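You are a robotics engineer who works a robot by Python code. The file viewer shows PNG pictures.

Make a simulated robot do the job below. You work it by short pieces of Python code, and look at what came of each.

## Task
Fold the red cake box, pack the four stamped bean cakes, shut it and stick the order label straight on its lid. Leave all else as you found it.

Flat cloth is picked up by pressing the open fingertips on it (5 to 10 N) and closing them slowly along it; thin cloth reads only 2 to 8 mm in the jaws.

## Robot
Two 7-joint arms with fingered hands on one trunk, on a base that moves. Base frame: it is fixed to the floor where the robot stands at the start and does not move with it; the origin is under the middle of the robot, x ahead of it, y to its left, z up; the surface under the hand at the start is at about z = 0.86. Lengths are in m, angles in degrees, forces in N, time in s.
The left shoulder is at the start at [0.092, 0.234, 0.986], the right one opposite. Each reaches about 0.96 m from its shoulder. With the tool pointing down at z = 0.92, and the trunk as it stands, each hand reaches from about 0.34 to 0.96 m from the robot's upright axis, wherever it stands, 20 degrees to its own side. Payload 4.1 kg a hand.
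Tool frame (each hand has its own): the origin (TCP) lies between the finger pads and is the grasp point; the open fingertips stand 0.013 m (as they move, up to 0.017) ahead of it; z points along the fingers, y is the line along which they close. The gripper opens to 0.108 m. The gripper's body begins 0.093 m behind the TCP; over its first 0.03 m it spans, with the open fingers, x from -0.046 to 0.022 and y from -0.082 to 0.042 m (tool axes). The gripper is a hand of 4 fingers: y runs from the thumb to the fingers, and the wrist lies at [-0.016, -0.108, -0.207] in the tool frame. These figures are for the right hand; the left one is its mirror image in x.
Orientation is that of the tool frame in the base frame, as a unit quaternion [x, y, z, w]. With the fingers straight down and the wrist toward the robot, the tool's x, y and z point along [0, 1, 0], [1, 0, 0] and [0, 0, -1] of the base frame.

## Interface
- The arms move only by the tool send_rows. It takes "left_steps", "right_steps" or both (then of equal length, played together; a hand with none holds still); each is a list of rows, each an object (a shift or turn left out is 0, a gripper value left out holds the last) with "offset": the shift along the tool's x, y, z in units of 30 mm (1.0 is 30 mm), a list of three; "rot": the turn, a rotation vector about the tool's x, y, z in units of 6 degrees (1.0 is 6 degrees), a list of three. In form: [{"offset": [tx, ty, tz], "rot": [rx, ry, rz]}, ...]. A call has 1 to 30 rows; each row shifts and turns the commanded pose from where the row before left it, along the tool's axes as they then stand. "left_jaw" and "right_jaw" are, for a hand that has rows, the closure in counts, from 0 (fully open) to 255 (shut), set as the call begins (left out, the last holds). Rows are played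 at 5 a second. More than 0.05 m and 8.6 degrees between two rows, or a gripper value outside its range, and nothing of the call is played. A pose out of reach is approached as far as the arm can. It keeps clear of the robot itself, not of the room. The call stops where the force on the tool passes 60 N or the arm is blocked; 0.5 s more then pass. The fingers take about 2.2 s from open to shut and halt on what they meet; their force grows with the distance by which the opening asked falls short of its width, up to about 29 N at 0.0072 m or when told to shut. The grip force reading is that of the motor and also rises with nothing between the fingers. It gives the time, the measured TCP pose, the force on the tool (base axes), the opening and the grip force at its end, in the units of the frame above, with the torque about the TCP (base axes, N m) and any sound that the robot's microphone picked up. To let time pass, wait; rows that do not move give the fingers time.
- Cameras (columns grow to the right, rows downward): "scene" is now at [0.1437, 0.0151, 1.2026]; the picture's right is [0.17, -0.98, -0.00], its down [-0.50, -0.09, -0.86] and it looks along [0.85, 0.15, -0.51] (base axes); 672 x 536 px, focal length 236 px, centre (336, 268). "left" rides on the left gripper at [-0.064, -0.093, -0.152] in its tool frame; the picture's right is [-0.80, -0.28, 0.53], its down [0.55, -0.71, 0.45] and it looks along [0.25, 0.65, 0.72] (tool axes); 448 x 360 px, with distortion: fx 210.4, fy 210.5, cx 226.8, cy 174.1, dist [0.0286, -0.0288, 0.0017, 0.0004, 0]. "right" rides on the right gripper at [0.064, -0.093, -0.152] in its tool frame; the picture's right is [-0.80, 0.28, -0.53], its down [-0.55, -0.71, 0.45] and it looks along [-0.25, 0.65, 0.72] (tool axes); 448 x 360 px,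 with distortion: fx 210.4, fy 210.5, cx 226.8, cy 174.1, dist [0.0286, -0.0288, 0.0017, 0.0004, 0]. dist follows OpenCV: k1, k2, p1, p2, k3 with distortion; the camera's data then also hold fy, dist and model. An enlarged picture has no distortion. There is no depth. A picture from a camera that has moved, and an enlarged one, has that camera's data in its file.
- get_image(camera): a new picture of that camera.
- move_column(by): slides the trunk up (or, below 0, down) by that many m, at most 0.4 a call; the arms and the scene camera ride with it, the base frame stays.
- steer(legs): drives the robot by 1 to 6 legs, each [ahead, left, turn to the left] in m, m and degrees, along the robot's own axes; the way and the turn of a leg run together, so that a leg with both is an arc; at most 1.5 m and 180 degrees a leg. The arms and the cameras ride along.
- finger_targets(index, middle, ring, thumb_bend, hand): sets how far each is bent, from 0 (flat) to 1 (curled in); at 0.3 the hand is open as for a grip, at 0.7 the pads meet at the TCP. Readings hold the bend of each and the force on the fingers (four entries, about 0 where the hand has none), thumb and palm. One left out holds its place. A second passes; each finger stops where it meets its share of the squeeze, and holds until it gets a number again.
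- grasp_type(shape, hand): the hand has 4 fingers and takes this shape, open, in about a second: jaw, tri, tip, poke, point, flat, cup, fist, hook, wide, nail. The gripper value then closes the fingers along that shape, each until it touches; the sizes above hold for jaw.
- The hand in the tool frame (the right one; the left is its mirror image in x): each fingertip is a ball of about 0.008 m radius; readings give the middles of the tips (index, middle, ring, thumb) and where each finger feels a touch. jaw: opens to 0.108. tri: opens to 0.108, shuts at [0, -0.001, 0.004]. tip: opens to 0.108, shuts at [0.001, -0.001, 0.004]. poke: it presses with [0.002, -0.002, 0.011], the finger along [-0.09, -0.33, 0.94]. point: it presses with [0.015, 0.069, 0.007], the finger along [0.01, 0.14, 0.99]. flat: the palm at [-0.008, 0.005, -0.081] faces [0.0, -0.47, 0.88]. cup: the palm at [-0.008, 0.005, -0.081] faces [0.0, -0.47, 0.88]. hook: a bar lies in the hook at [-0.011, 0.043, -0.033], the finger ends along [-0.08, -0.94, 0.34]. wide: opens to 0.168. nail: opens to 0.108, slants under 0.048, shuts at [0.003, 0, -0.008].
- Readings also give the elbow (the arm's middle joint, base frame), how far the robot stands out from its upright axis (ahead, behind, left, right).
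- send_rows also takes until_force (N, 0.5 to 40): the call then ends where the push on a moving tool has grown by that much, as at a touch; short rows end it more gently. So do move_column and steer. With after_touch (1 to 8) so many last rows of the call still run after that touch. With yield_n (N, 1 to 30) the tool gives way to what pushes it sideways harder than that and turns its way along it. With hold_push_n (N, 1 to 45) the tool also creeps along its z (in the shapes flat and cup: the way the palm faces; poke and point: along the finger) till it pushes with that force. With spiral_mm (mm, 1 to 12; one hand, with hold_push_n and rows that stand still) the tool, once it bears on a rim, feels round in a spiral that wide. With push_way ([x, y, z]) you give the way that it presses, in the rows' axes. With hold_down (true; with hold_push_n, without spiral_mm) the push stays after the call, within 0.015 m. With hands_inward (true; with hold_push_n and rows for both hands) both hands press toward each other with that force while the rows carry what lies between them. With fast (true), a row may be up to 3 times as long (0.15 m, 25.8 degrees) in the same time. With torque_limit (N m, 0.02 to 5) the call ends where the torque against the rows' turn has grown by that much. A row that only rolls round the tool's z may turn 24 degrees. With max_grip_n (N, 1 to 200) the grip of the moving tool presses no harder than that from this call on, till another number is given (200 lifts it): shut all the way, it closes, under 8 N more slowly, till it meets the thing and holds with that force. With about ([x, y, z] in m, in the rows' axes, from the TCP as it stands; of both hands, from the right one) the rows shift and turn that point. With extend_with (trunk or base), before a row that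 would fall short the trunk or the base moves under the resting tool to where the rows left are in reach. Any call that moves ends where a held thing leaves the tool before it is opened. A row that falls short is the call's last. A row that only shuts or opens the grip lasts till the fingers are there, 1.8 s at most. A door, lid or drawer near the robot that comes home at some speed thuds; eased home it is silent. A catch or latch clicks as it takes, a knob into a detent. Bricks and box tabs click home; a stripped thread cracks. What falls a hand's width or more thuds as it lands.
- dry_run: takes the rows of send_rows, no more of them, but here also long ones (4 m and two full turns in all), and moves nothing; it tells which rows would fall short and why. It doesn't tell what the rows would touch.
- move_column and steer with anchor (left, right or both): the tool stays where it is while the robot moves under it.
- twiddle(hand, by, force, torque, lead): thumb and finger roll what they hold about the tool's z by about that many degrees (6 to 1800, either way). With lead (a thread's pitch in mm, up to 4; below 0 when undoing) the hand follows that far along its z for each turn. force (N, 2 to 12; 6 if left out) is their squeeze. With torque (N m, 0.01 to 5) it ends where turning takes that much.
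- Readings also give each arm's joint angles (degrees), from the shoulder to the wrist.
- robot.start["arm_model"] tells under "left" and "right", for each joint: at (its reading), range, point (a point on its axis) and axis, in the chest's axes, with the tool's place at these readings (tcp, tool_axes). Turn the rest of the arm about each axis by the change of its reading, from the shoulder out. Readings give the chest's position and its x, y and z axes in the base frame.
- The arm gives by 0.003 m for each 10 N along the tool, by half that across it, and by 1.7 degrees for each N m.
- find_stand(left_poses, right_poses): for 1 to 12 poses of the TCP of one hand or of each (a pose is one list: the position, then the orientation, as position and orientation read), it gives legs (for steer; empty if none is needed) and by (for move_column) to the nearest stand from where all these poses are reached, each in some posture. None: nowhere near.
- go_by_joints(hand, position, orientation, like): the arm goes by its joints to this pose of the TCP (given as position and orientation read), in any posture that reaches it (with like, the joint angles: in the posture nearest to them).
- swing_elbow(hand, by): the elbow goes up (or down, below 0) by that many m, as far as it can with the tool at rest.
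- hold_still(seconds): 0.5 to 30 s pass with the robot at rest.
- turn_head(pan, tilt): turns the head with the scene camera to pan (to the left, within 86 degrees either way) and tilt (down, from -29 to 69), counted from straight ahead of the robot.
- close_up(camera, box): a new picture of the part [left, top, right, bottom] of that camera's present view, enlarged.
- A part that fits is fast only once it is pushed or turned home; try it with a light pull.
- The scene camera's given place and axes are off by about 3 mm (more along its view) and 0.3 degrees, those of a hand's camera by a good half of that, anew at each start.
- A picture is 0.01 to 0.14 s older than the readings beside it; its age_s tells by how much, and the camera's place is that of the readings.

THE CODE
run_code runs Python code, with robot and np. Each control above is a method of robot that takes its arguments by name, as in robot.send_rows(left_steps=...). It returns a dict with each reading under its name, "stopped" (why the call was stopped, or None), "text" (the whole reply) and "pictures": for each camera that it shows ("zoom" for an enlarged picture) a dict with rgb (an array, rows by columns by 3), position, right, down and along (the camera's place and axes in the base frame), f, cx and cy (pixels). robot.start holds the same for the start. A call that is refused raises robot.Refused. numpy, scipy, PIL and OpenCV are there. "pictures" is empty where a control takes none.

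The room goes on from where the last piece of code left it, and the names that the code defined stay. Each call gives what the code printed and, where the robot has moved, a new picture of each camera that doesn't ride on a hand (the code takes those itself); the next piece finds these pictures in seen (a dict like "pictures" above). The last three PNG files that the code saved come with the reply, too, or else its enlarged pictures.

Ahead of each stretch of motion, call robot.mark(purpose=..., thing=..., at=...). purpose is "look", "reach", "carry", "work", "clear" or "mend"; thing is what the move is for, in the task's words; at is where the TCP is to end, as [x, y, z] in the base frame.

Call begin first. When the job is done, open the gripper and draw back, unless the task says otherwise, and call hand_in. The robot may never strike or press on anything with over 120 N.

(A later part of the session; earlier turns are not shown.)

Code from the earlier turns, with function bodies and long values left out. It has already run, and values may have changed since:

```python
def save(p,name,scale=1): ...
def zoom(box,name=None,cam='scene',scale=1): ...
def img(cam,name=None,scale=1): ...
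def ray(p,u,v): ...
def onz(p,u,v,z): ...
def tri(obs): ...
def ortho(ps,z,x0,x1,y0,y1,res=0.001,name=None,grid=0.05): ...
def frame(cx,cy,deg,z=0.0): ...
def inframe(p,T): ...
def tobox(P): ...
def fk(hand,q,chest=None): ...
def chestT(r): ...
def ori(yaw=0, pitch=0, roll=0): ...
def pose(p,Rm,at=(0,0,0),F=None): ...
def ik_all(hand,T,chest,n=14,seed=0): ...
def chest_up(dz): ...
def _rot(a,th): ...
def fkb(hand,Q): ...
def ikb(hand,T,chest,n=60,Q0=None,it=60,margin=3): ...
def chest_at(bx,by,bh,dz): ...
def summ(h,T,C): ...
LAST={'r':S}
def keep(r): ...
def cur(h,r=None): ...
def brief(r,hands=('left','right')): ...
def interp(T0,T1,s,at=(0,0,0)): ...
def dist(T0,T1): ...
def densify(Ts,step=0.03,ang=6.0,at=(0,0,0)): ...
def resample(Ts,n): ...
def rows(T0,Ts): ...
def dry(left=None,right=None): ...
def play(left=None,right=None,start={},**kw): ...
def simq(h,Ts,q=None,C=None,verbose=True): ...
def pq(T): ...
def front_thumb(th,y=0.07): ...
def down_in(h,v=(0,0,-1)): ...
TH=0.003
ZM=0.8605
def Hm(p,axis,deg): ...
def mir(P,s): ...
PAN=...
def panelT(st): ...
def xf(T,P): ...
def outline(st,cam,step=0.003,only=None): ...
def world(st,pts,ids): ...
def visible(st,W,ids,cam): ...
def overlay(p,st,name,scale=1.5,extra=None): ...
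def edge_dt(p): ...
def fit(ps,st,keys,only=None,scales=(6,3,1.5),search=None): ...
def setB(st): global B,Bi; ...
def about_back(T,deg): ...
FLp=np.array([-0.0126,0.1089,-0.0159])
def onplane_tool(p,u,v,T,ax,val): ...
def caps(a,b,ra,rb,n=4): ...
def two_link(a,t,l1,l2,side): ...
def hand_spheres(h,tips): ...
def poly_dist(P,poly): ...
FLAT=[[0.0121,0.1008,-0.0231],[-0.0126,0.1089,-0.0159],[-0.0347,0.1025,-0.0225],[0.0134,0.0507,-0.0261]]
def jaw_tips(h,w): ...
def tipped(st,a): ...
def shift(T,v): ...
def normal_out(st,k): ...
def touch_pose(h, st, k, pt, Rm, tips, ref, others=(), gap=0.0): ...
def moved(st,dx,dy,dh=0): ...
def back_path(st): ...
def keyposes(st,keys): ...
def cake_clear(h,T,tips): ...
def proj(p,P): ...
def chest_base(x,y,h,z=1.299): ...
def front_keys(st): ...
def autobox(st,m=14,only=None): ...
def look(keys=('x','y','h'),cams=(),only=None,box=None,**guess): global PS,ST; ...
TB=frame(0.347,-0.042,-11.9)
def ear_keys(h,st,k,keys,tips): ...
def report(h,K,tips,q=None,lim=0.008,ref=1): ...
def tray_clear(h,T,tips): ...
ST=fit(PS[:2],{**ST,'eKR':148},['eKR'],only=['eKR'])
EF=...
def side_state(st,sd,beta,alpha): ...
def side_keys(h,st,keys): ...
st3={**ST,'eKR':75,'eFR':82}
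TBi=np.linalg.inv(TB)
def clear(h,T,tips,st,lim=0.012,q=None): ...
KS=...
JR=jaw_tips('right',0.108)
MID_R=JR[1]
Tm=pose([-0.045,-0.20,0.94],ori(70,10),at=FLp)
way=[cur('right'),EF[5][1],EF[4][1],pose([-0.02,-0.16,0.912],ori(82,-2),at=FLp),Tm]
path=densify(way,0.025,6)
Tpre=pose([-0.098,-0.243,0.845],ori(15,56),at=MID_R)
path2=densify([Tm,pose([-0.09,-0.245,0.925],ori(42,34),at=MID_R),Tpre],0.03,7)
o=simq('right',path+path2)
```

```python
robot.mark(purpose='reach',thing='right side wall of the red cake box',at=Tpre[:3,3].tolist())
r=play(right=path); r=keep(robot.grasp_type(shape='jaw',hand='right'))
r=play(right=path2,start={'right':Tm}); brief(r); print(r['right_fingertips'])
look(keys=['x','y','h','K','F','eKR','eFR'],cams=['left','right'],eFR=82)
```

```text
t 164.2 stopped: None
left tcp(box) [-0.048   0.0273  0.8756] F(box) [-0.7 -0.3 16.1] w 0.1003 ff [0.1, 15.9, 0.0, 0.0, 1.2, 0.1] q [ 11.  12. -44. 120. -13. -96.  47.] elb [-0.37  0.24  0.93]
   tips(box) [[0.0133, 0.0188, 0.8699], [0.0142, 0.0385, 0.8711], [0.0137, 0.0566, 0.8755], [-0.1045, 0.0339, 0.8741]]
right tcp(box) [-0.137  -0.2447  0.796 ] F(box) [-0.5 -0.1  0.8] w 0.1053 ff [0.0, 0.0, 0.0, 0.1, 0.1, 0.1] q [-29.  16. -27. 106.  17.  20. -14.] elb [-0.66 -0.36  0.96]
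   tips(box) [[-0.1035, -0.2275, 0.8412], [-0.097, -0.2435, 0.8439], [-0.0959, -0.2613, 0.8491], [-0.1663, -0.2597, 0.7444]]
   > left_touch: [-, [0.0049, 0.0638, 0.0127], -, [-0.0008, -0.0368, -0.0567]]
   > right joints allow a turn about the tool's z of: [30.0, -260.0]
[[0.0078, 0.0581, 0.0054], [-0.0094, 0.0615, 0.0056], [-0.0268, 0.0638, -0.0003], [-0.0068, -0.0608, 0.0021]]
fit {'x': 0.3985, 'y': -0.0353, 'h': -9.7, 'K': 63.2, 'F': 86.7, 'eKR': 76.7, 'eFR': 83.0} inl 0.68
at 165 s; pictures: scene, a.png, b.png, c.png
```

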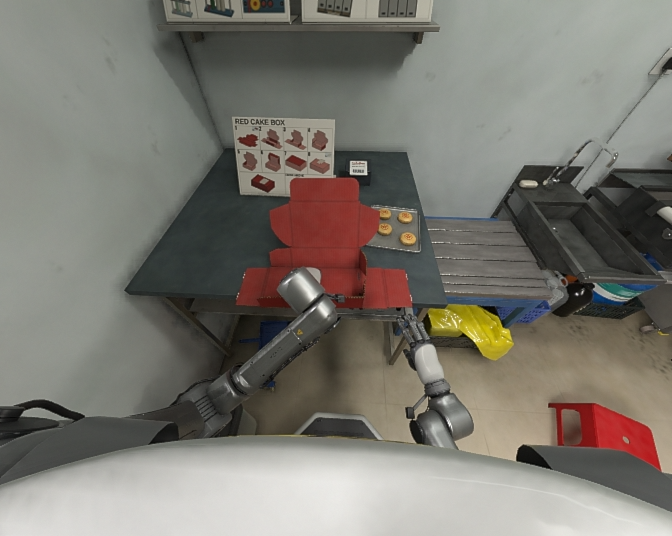

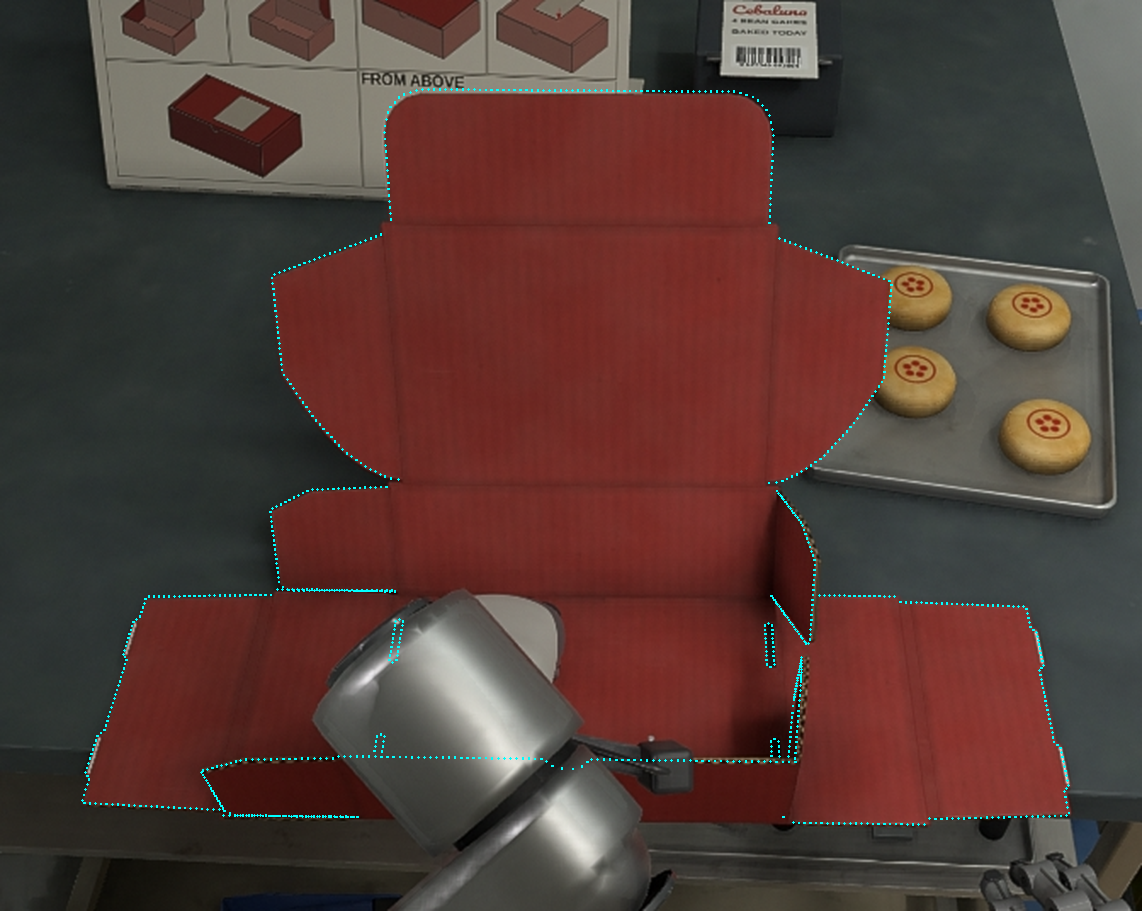

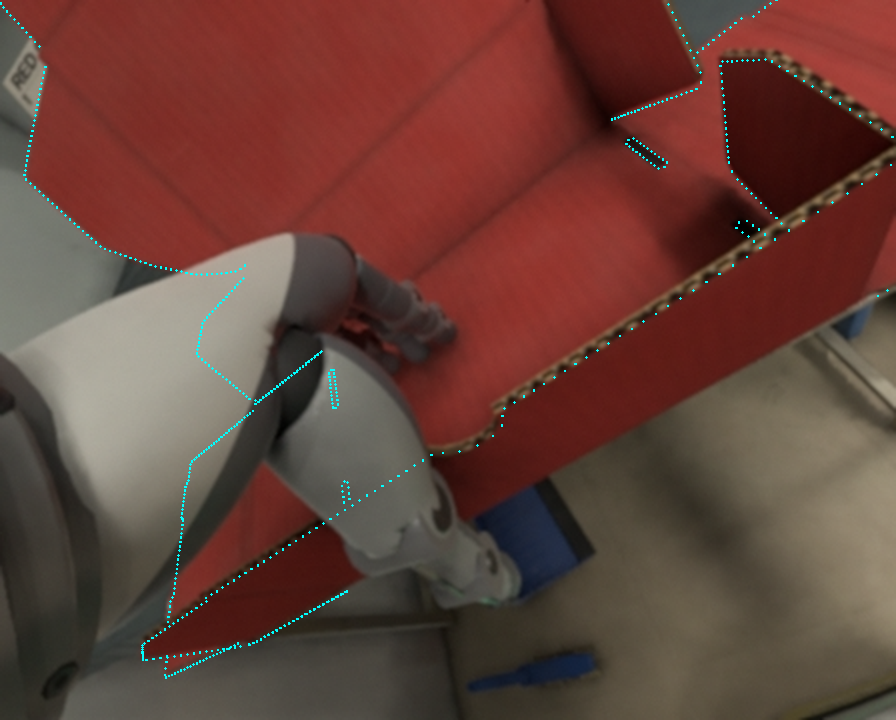

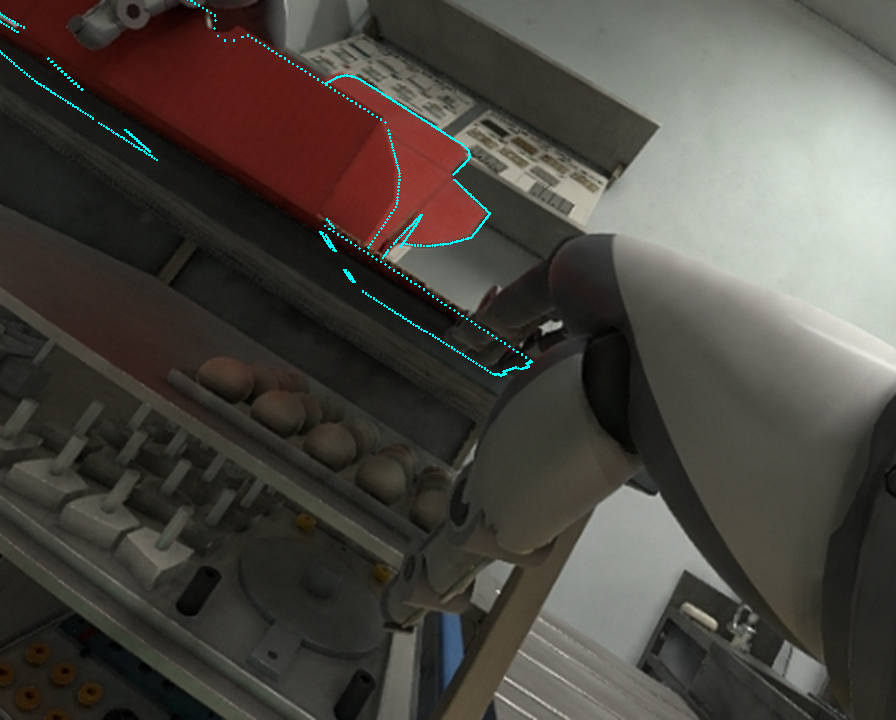

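```python
KS=side_keys('right',ST,[(16,9,0.045,-0.058,18,55,0.108,1),(27,15,0.045,-0.048,28,53,0.108,1)])
way=[cur('right'),pose([-0.082,-0.243,0.829],ori(15,56),at=MID_R),pose([-0.0685,-0.243,0.829],ori(15,56),at=MID_R),pose([-0.0685,-0.246,0.872],ori(15,56),at=MID_R)]+[k[1] for k in KS]
P=densify(way,0.014,5)
for T in P[-5:]: print(clear('right',T,JR,{**ST,'oR':60},0.012))
robot.mark(purpose='work',thing='right side wall of the red cake box (fold up)',at=P[-1][:3,3].tolist())
r=play(right=P); brief(r)
look(keys=['x','y','h','K','F','eKR','eFR','oR','iR'],cams=['left','right'],oR=27,sR=7,iR=7)
```

```text
[(12, 'table', 'middle tip')]
[]
[]
[]
[]
t 167.9 stopped: None
left tcp(box) [-0.0485  0.0275  0.875 ] F(box) [ 1.5 -0.7 15.1] w 0.1 ff [0.0, 14.3, 0.1, 0.1, 1.5, 0.0] q [ 11.  12. -44. 120. -13. -96.  47.] elb [-0.37  0.25  0.93]
   tips(box) [[0.0128, 0.0191, 0.8692], [0.0137, 0.0388, 0.8704], [0.0132, 0.0568, 0.8748], [-0.105, 0.0341, 0.8736]]
right tcp(box) [-0.089  -0.2484  0.8631] F(box) [ 0.2 -0.3 -0.6] w 0.1053 ff [0.0, 1.0, 0.2, 0.1, 0.0, 0.0] q [-20.  30. -28. 116.  20.   7.  -3.] elb [-0.61 -0.46  0.97]
   tips(box) [[-0.0579, -0.2235, 0.9065], [-0.049, -0.2387, 0.9097], [-0.0423, -0.2558, 0.9128], [-0.1166, -0.2703, 0.8131]]
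   > left_touch: [-, [0.0055, 0.0641, 0.0128], -, [-0.0015, -0.0374, -0.0581]]
   > right_touch: [-, [-0.0034, 0.0758, -0.0334], -, -]
   > right joints allow a turn about the tool's z of: [40.0, -150.0]
fit {'x': 0.3978, 'y': -0.035, 'h': -9.8, 'K': 63.4, 'F': 87.3, 'eKR': 76.4, 'eFR': 83.1, 'oR': 27.5, 'iR': 6.0} inl 0.74
at 169 s; pictures: scene, a.png, b.png, c.png
```

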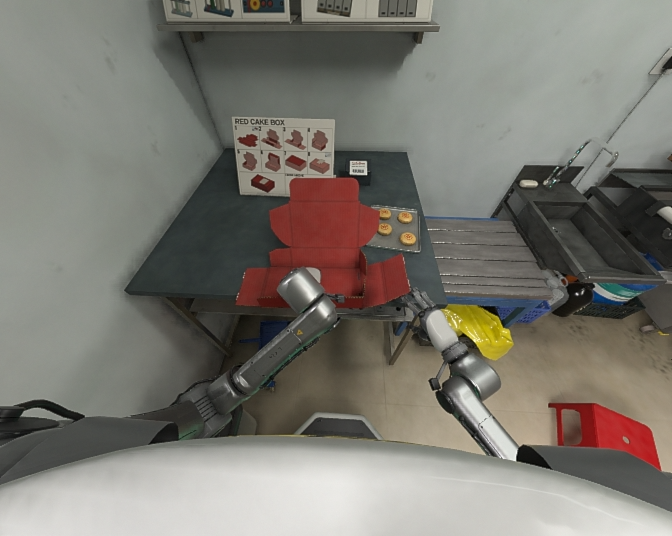

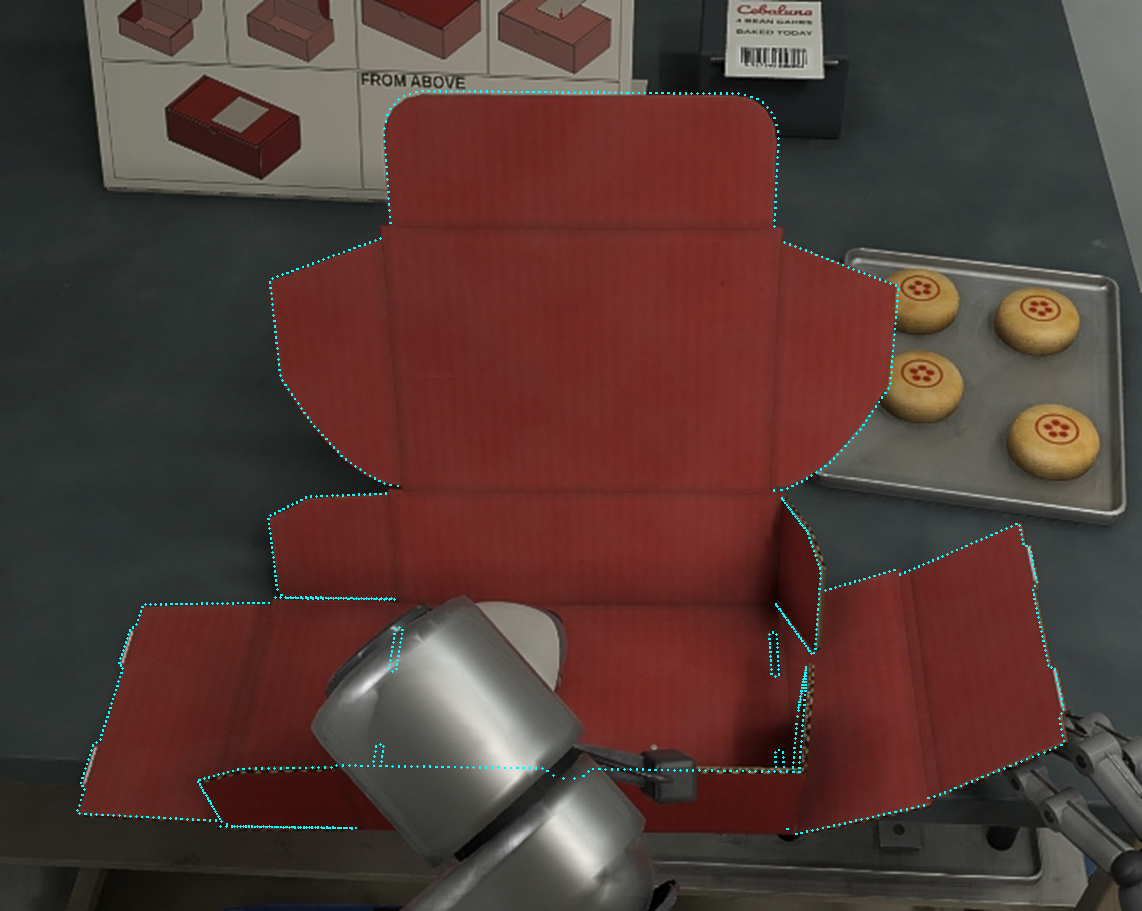

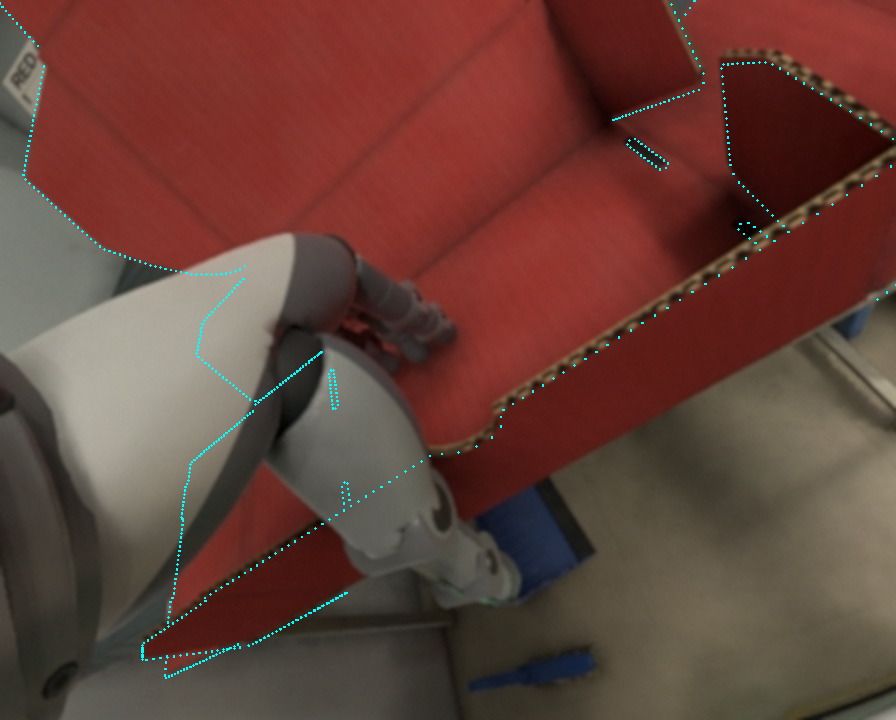

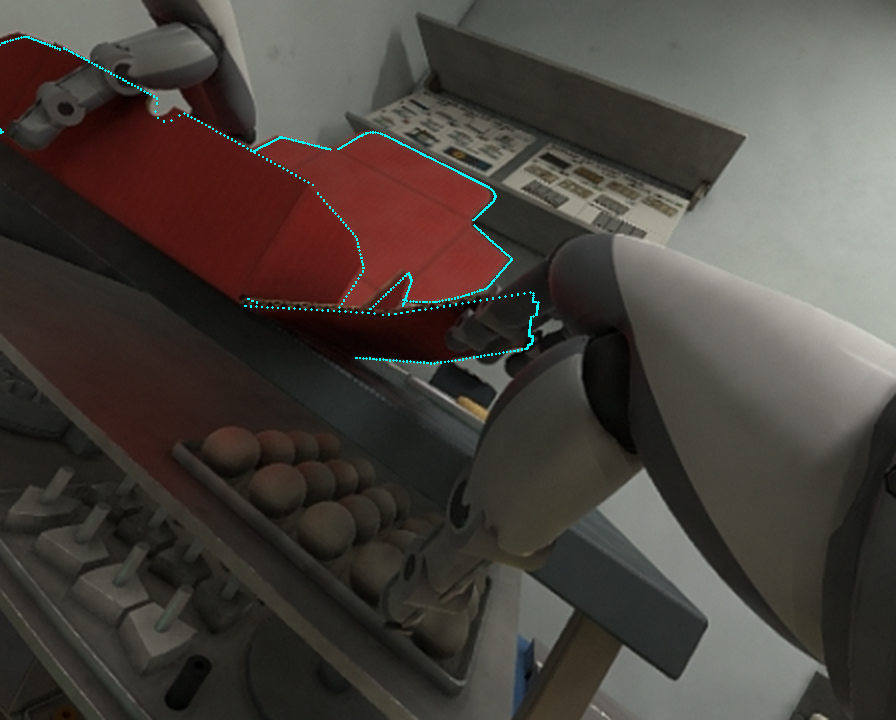

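```python
def jawv(w): return int(round(255*(1-w/0.108)))
KS=side_keys('right',ST,[(38,17,0.047,-0.04,42,49,0.075,1),(52,18,0.05,-0.025,60,43,0.058,1),(68,18,0.052,-0.01,78,36,0.058,1),(80,19,0.052,-0.004,86,32,0.058,1),(89,22,0.053,0,90,30,0.058,1)])
c0=P[-1]; P=densify([c0]+[k[1] for k in KS],0.018,5.5); print(len(P))
r=play(right=P,start={'right':c0},right_jaw=jawv(0.058)); brief(r); print(r['right_fingertips'])
look(keys=['x','y','h','K','F','oR','iR'],cams=['left','right'],oR=88,sR=11,iR=11,eKR=90,eFR=90)
```

```text
15
t 174.8 stopped: None
left tcp(box) [-0.0479  0.0273  0.8752] F(box) [-0.3  1.6 16.8] w 0.1 ff [0.0, 16.2, 0.0, 0.0, 1.6, 0.1] q [ 10.  12. -44. 120. -14. -96.  48.] elb [-0.37  0.24  0.93]
   tips(box) [[0.0134, 0.0191, 0.8695], [0.0143, 0.0388, 0.8707], [0.0137, 0.0568, 0.8751], [-0.1044, 0.0337, 0.8737]]
right tcp(box) [-0.0103 -0.144   0.9822] F(box) [ 0.6 -1.5  1. ] w 0.0574 ff [0.1, 1.0, 0.0, 0.0, 0.0, 0.0] q [  71.   60. -107.  102.   13.   32.   48.] elb [-0.19 -0.55  1.29]
   tips(box) [[-0.0193, -0.11, 0.9974], [-0.0004, -0.1109, 0.9967], [0.0179, -0.1118, 1.0005], [-0.0052, -0.1743, 0.9609]]
   > left_touch: [-, [0.0047, 0.0647, 0.0117], -, [-0.0011, -0.0372, -0.0581]]
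   > right_touch: [-, [-0.0077, 0.0556, -0.0007], -, -]
   > right joints allow a turn about the tool's z of: [180.0, -360.0]
[[0.009, 0.0371, 0.0039], [-0.0099, 0.0359, 0.0041], [-0.0282, 0.0371, 0.0005], [-0.0051, -0.0369, 0.0032]]
fit {'x': 0.3971, 'y': -0.035, 'h': -9.7, 'K': 62.9, 'F': 90.2, 'oR': 88.8, 'iR': 10.3} inl 0.58
at 176 s; pictures: scene, a.png, b.png, c.png
```

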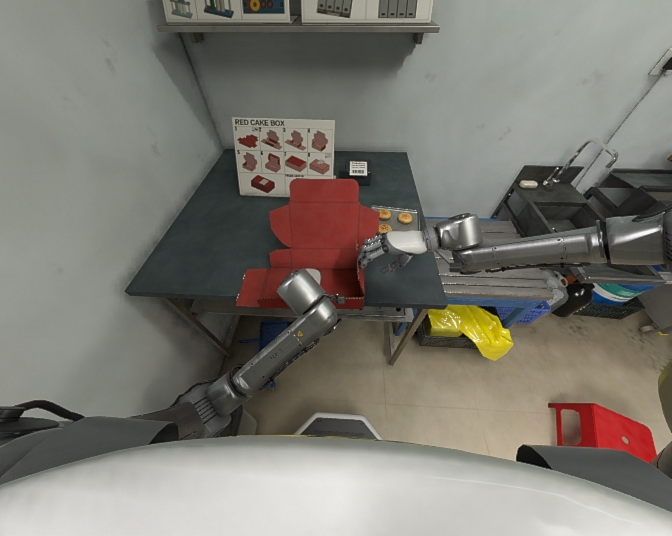

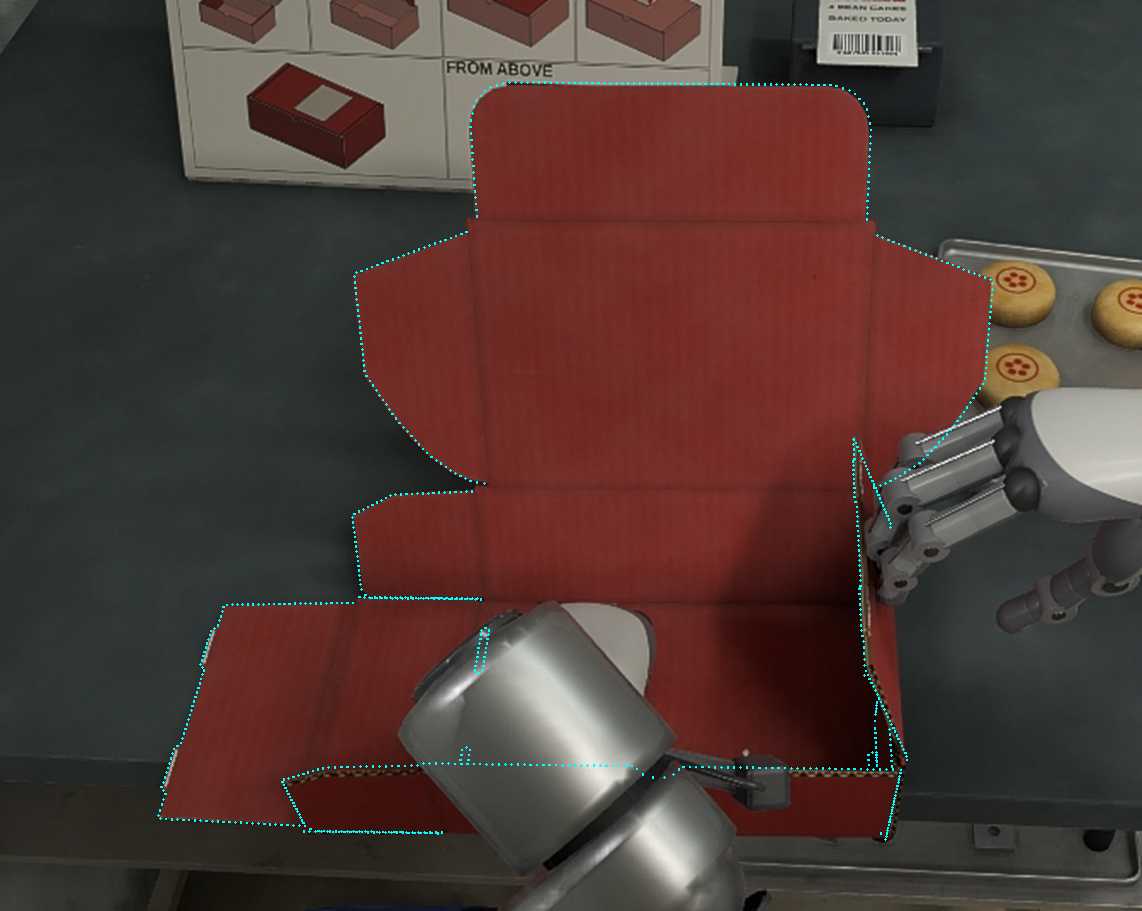

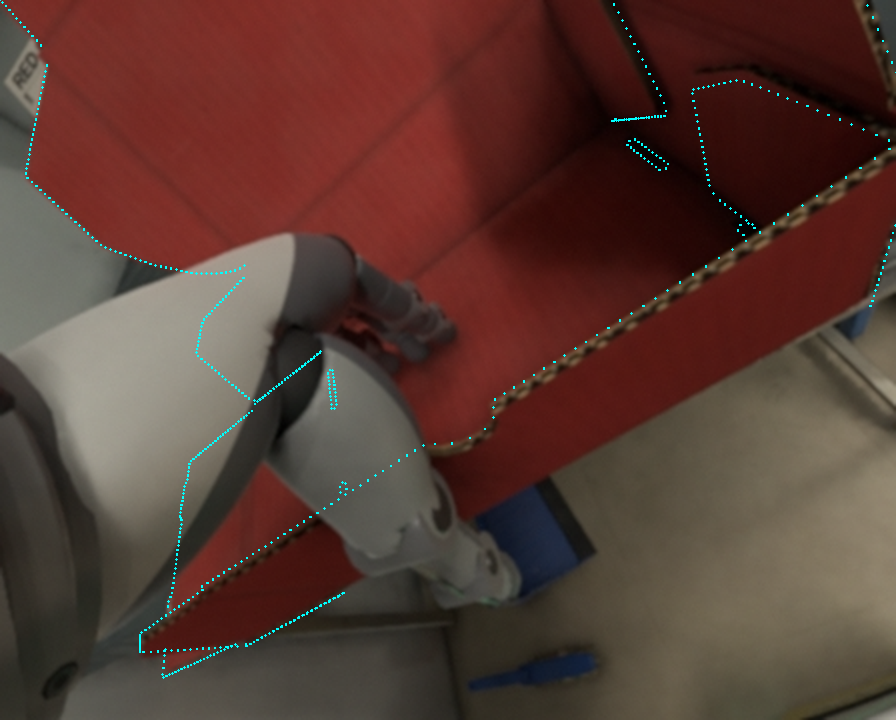

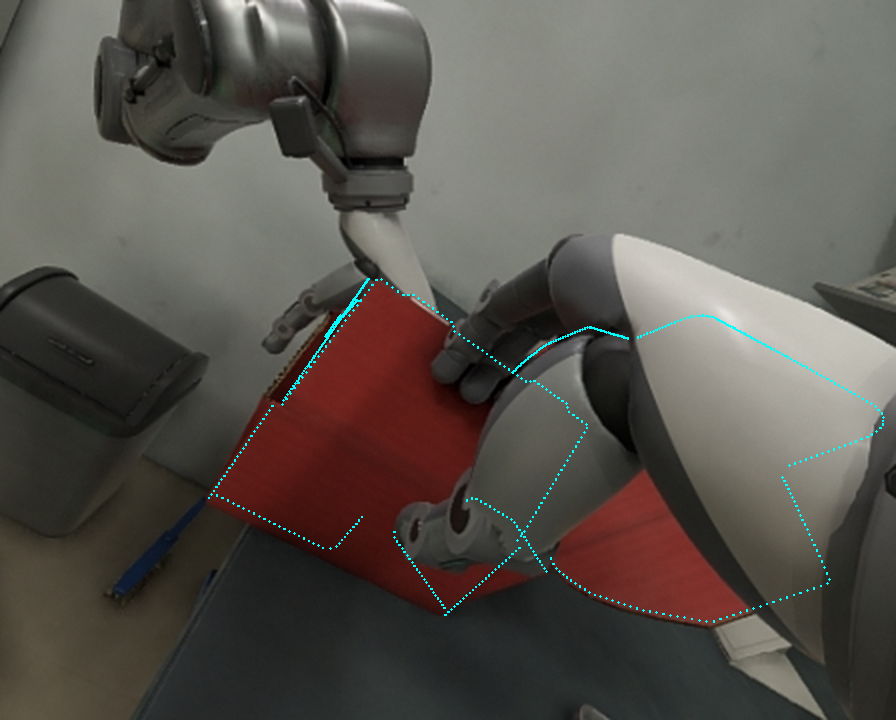

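```python
ST.update(F=87.)
def roll_pose(h,st,alpha,d,hth,ugap=0.0095,x=0.0):
    # middle fingertip on the inner wall's face, thumb tip on the outer wall's face; returns pose and jaw width
    sy=-1 if h=='right' else 1; a=np.radians(alpha)
    c2=np.array([-0.0065*np.sin(a/2),0.074+0.0065*np.cos(a/2)])
    f=c2+d*np.array([-np.sin(a),np.cos(a)])+0.0095*np.array([np.cos(a),np.sin(a)]); t=np.array([ugap,hth])
    w=np.linalg.norm(f-t)-0.016; pit=np.degrees(np.arctan2(f[1]-t[1],t[0]-f[0]))
    return pose([x,sy*(0.118+f[0]),ZM+f[1]],ori(-sy*90,pit),at=jaw_tips(h,w)[1],F=frame(st['x'],st['y'],st['h'])),w,pit
KS=side_keys('right',ST,[(90,38,0.054,0,90,26,0.058,1),(90,55,0.054,0,90,24,0.058,1),(90,72,0.054,0,90,22,0.058,1)])
c0=P[-1]; P=densify([c0]+[k[1] for k in KS],0.009,4); print(len(P))
robot.mark(purpose='work',thing='right inner wall of the red cake box (roll over and lock)',at=roll_pose('right',ST,180,0.048,0.03)[0][:3,3].tolist())
r=play(right=P,start={'right':c0}); brief(r)
look(keys=['x','y','h','K','oR','iR'],cams=['left','right'],oR=91,sR=36,iR=34,K=68)
for a,hh in[(90,0.06),(112,0.054),(135,0.045),(158,0.035),(180,0.028)]: print(a,roll_pose('right',ST,a,0.053,hh)[1:])
```

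```text
6
t 177.3 stopped: None
left tcp(box) [-0.0475  0.0276  0.8751] F(box) [ 1.  -0.1 16.2] w 0.1 ff [0.0, 14.4, 0.0, 0.0, 1.5, 0.1] q [ 10.  12. -44. 120. -14. -96.  48.] elb [-0.37  0.25  0.93]
   tips(box) [[0.0138, 0.0194, 0.8693], [0.0147, 0.0391, 0.8705], [0.0141, 0.0571, 0.875], [-0.104, 0.034, 0.8737]]
right tcp(box) [-0.0103 -0.1032  0.9598] F(box) [-0.7 -1.6  3.1] w 0.0584 ff [2.3, 1.4, 0.1, 0.0, 0.0, 0.1] q [  76.   54. -111.  102.   11.   22.   53.] elb [-0.16 -0.51  1.29]
   tips(box) [[-0.0182, -0.0679, 0.9698], [0.0, -0.0675, 0.9701], [0.0179, -0.0687, 0.9734], [-0.0051, -0.1362, 0.9429]]
   > left_touch: [-, [0.0046, 0.0645, 0.0121], -, [-0.0013, -0.0372, -0.0581]]
   > right_touch: [[0.0128, 0.0386, 0.0123], [-0.013, 0.0356, 0.0134], -, -]
   > right joints allow a turn about the tool's z of: [170.0, -270.0]
fit {'x': 0.398, 'y': -0.0349, 'h': -9.9, 'K': 64.8, 'oR': 91.2, 'iR': 30.2} inl 0.54
90 (np.float64(0.056741290759558013), np.float64(22.721253170516604))
112 (np.float64(0.05275064264549682), np.float64(10.550894100938956))
135 (np.float64(0.043703833018968206), np.float64(0.6989400180045446))
158 (np.float64(0.028862126889428026), np.float64(-6.838419485844663))
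180 (np.float64(0.010443335644354713), np.float64(-15.35013649242442))
at 178 s; pictures: scene, a.png, b.png, c.png
```

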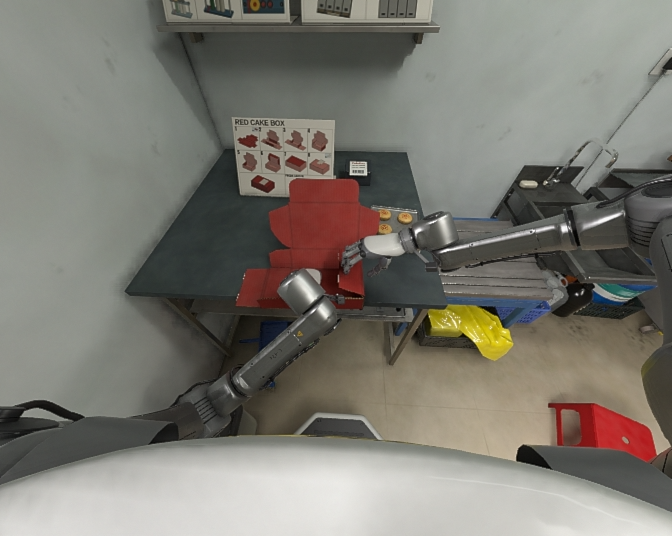

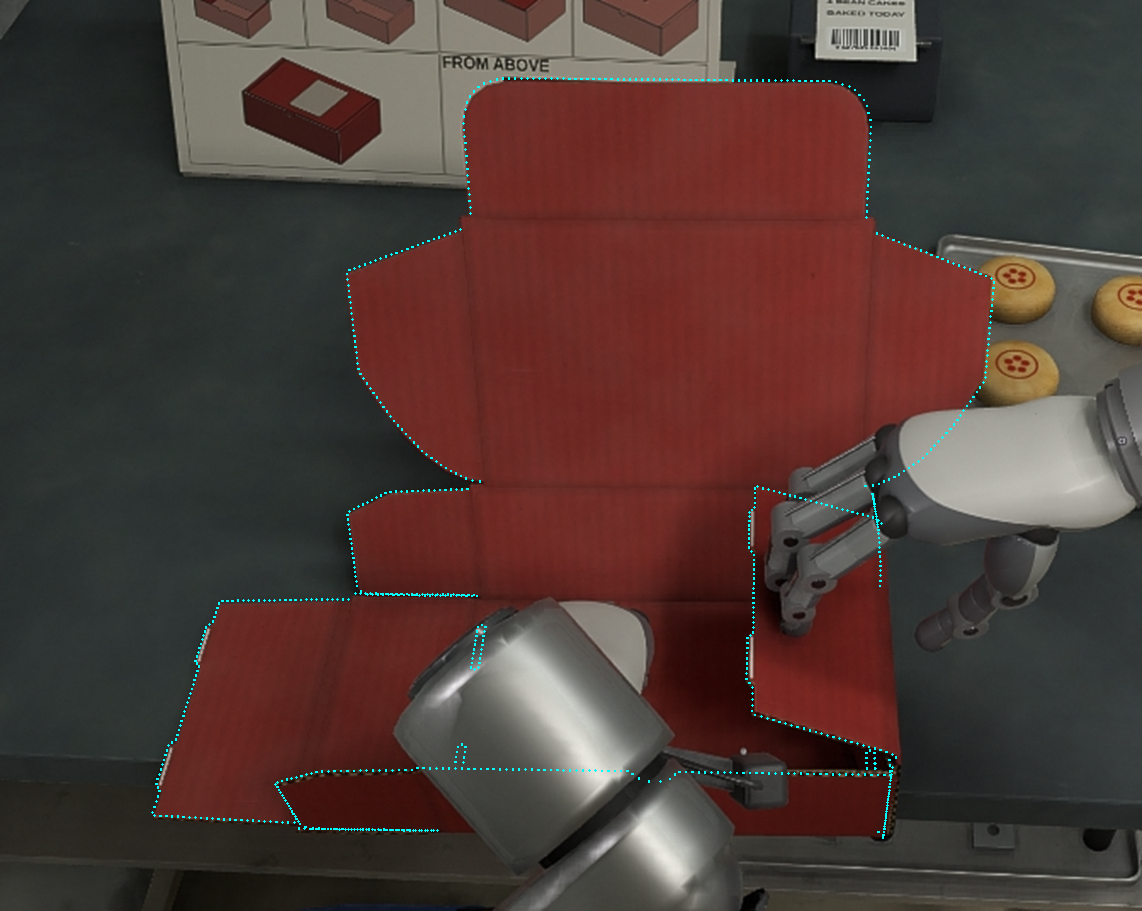

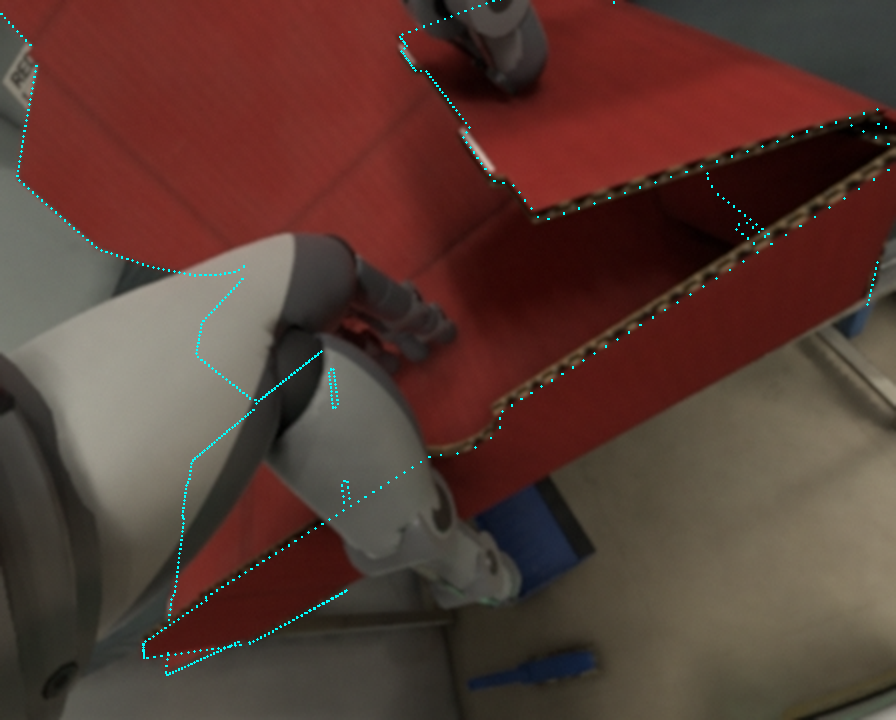

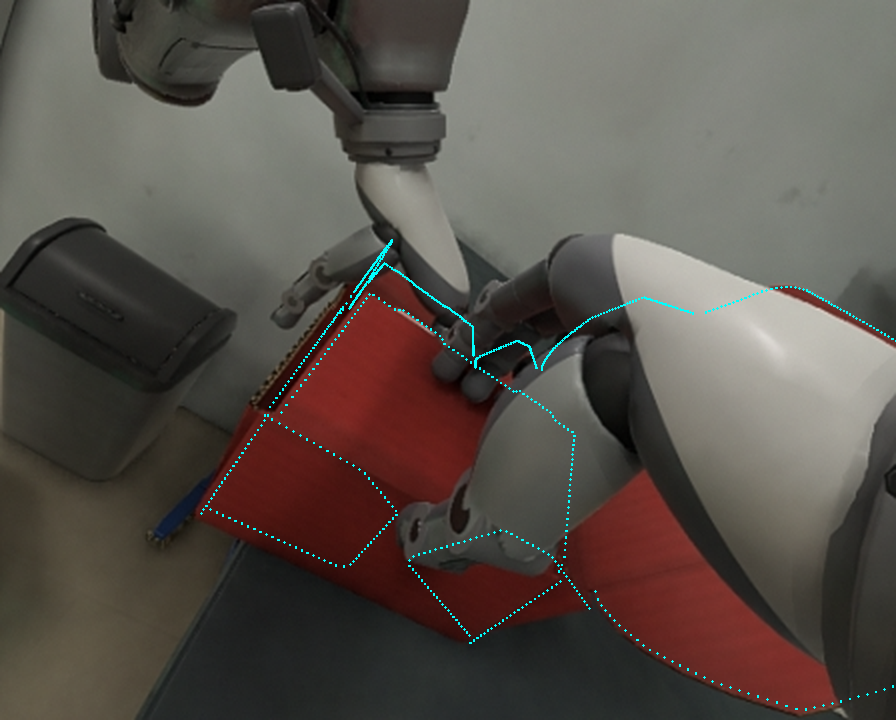

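```python
T1,w1,_=roll_pose('right',ST,92,0.054,0.060,0.011); T2,w2,_=roll_pose('right',ST,110,0.054,0.055,0.011); print(w1,w2)
c0=P[-1]; P=densify([c0,T1,T2],0.007,3); print(len(P))
r=play(right=P,start={'right':c0},right_jaw=jawv(w2)); brief(r)
look(keys=['x','y','h','K','oR','iR'],cams=['left','right'],oR=90,sR=56,iR=52,K=80)
```

```text
0.05869218349036538 0.05554277603887288
7
t 181.9 stopped: None
left tcp(box) [-0.0483  0.0292  0.8756] F(box) [ 2.7  1.6 13.4] w 0.1002 ff [0.0, 14.5, 0.0, 0.0, 1.0, 0.0] q [ 10.  12. -44. 119. -13. -96.  48.] elb [-0.37  0.24  0.93]
   tips(box) [[0.013, 0.0212, 0.8696], [0.0147, 0.0392, 0.8712], [0.0132, 0.0589, 0.8754], [-0.1049, 0.0355, 0.8744]]
right tcp(box) [-0.0112 -0.0919  0.9508] F(box) [-3.1 -7.3 47.5] w 0.0553 ff [26.6, 20.1, 0.0, 0.0, 0.0, 0.0] q [  84.   49. -118.  102.   10.   17.   58.] elb [-0.14 -0.48  1.32]
   tips(box) [[-0.02, -0.0586, 0.9545], [-0.0018, -0.0584, 0.9564], [0.0164, -0.0566, 0.9602], [-0.0083, -0.1266, 0.939]]
   > left_touch: [-, [0.005, 0.0654, 0.0119], -, [-0.0008, -0.036, -0.058]]
   > right_touch: [[0.0127, 0.0355, 0.0119], [-0.011, 0.0329, 0.0119], -, -]
   > right joints allow a turn about the tool's z of: [170.0, -280.0]
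fit {'x': 0.3981, 'y': -0.0351, 'h': -9.7, 'K': 67.6, 'oR': 92.0, 'iR': 35.8} inl 0.46
at 183 s; pictures: scene, a.png, b.png, c.png
```

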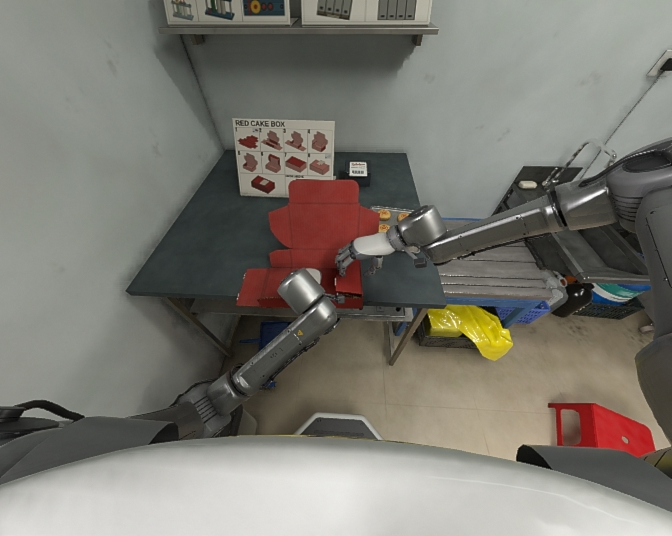

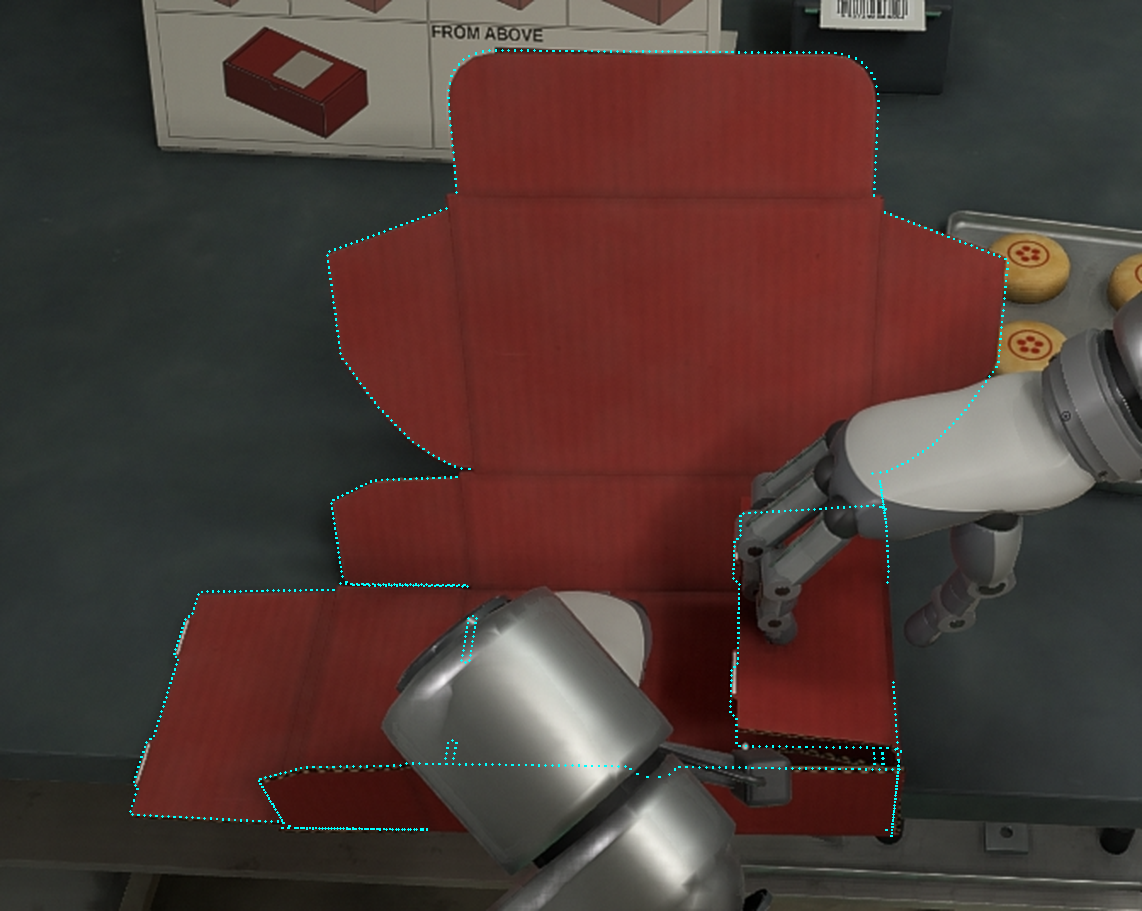

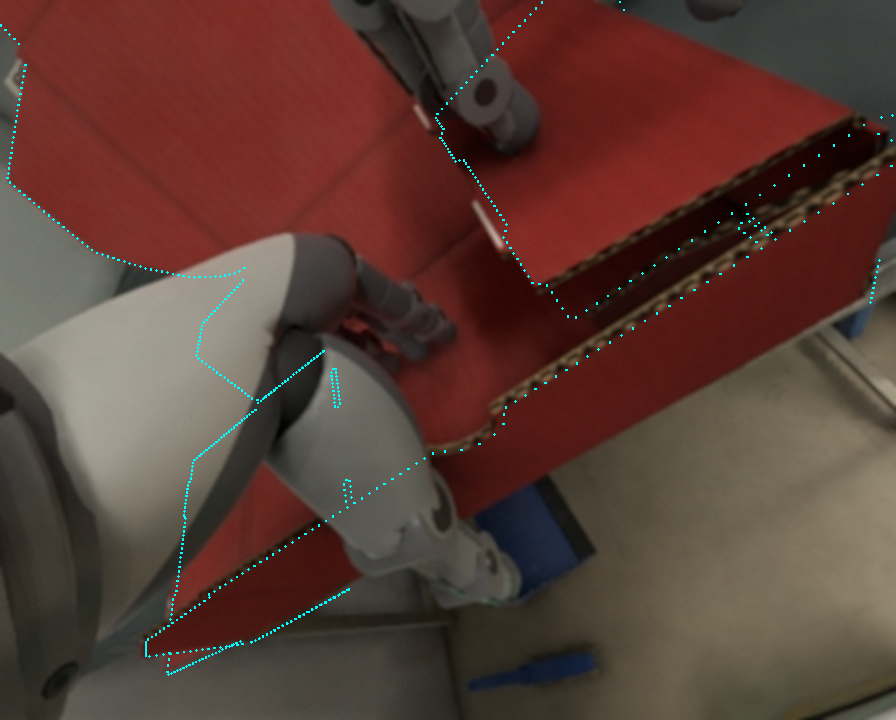

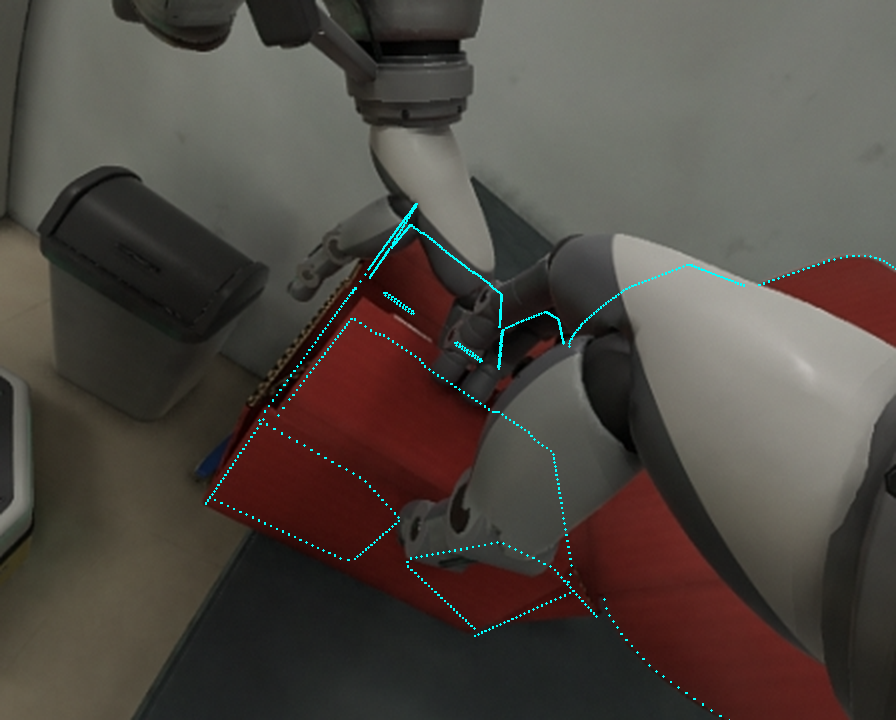

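```python
j1=zoom([250,40,448,200],'a.png',cam='left',scale=2.6); j2=zoom([320,240,390,320],'b.png',scale=1.6)
c0=P[-1]; c=cur('right')
Tb=shift(c,(0,-0.001,0.006))
robot.mark(purpose='mend',thing='right inner wall of the red cake box (stuck, ease off)',at=Tb[:3,3].tolist())
r=play(right=densify([c0,Tb],0.01,4),start={'right':c0}); brief(r)
j3=zoom([250,40,448,200],'c.png',cam='left',scale=2.6)
```

```text
t 186.6 stopped: None
left tcp(box) [-0.0493  0.0294  0.8756] F(box) [-0.2 -0.7 17. ] w 0.1003 ff [0.0, 15.0, 0.1, 0.0, 5.0, 0.1] q [ 10.  12. -44. 120. -14. -96.  48.] elb [-0.37  0.24  0.93]
   tips(box) [[0.012, 0.021, 0.8704], [0.012, 0.0406, 0.8719], [0.0124, 0.0587, 0.8761], [-0.1058, 0.036, 0.8736]]
right tcp(box) [-0.0115 -0.0914  0.9574] F(box) [-0.5 -1.8  2.3] w 0.0536 ff [0.1, 2.6, 0.0, 0.1, 0.0, 0.1] q [  84.   50. -118.  104.   10.   16.   58.] elb [-0.14 -0.48  1.33]
   tips(box) [[-0.0205, -0.0559, 0.9616], [-0.0008, -0.0525, 0.9609], [0.0163, -0.0563, 0.9672], [-0.0089, -0.1259, 0.9453]]
   > left_touch: [-, [0.005, 0.063, 0.0131], -, [-0.0022, -0.0373, -0.0575]]
   > right_touch: [-, [-0.0108, 0.0381, 0.0166], -, -]
   > right joints allow a turn about the tool's z of: [160.0, -280.0]
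at 187 s; pictures: scene, a.png, b.png, c.png
```

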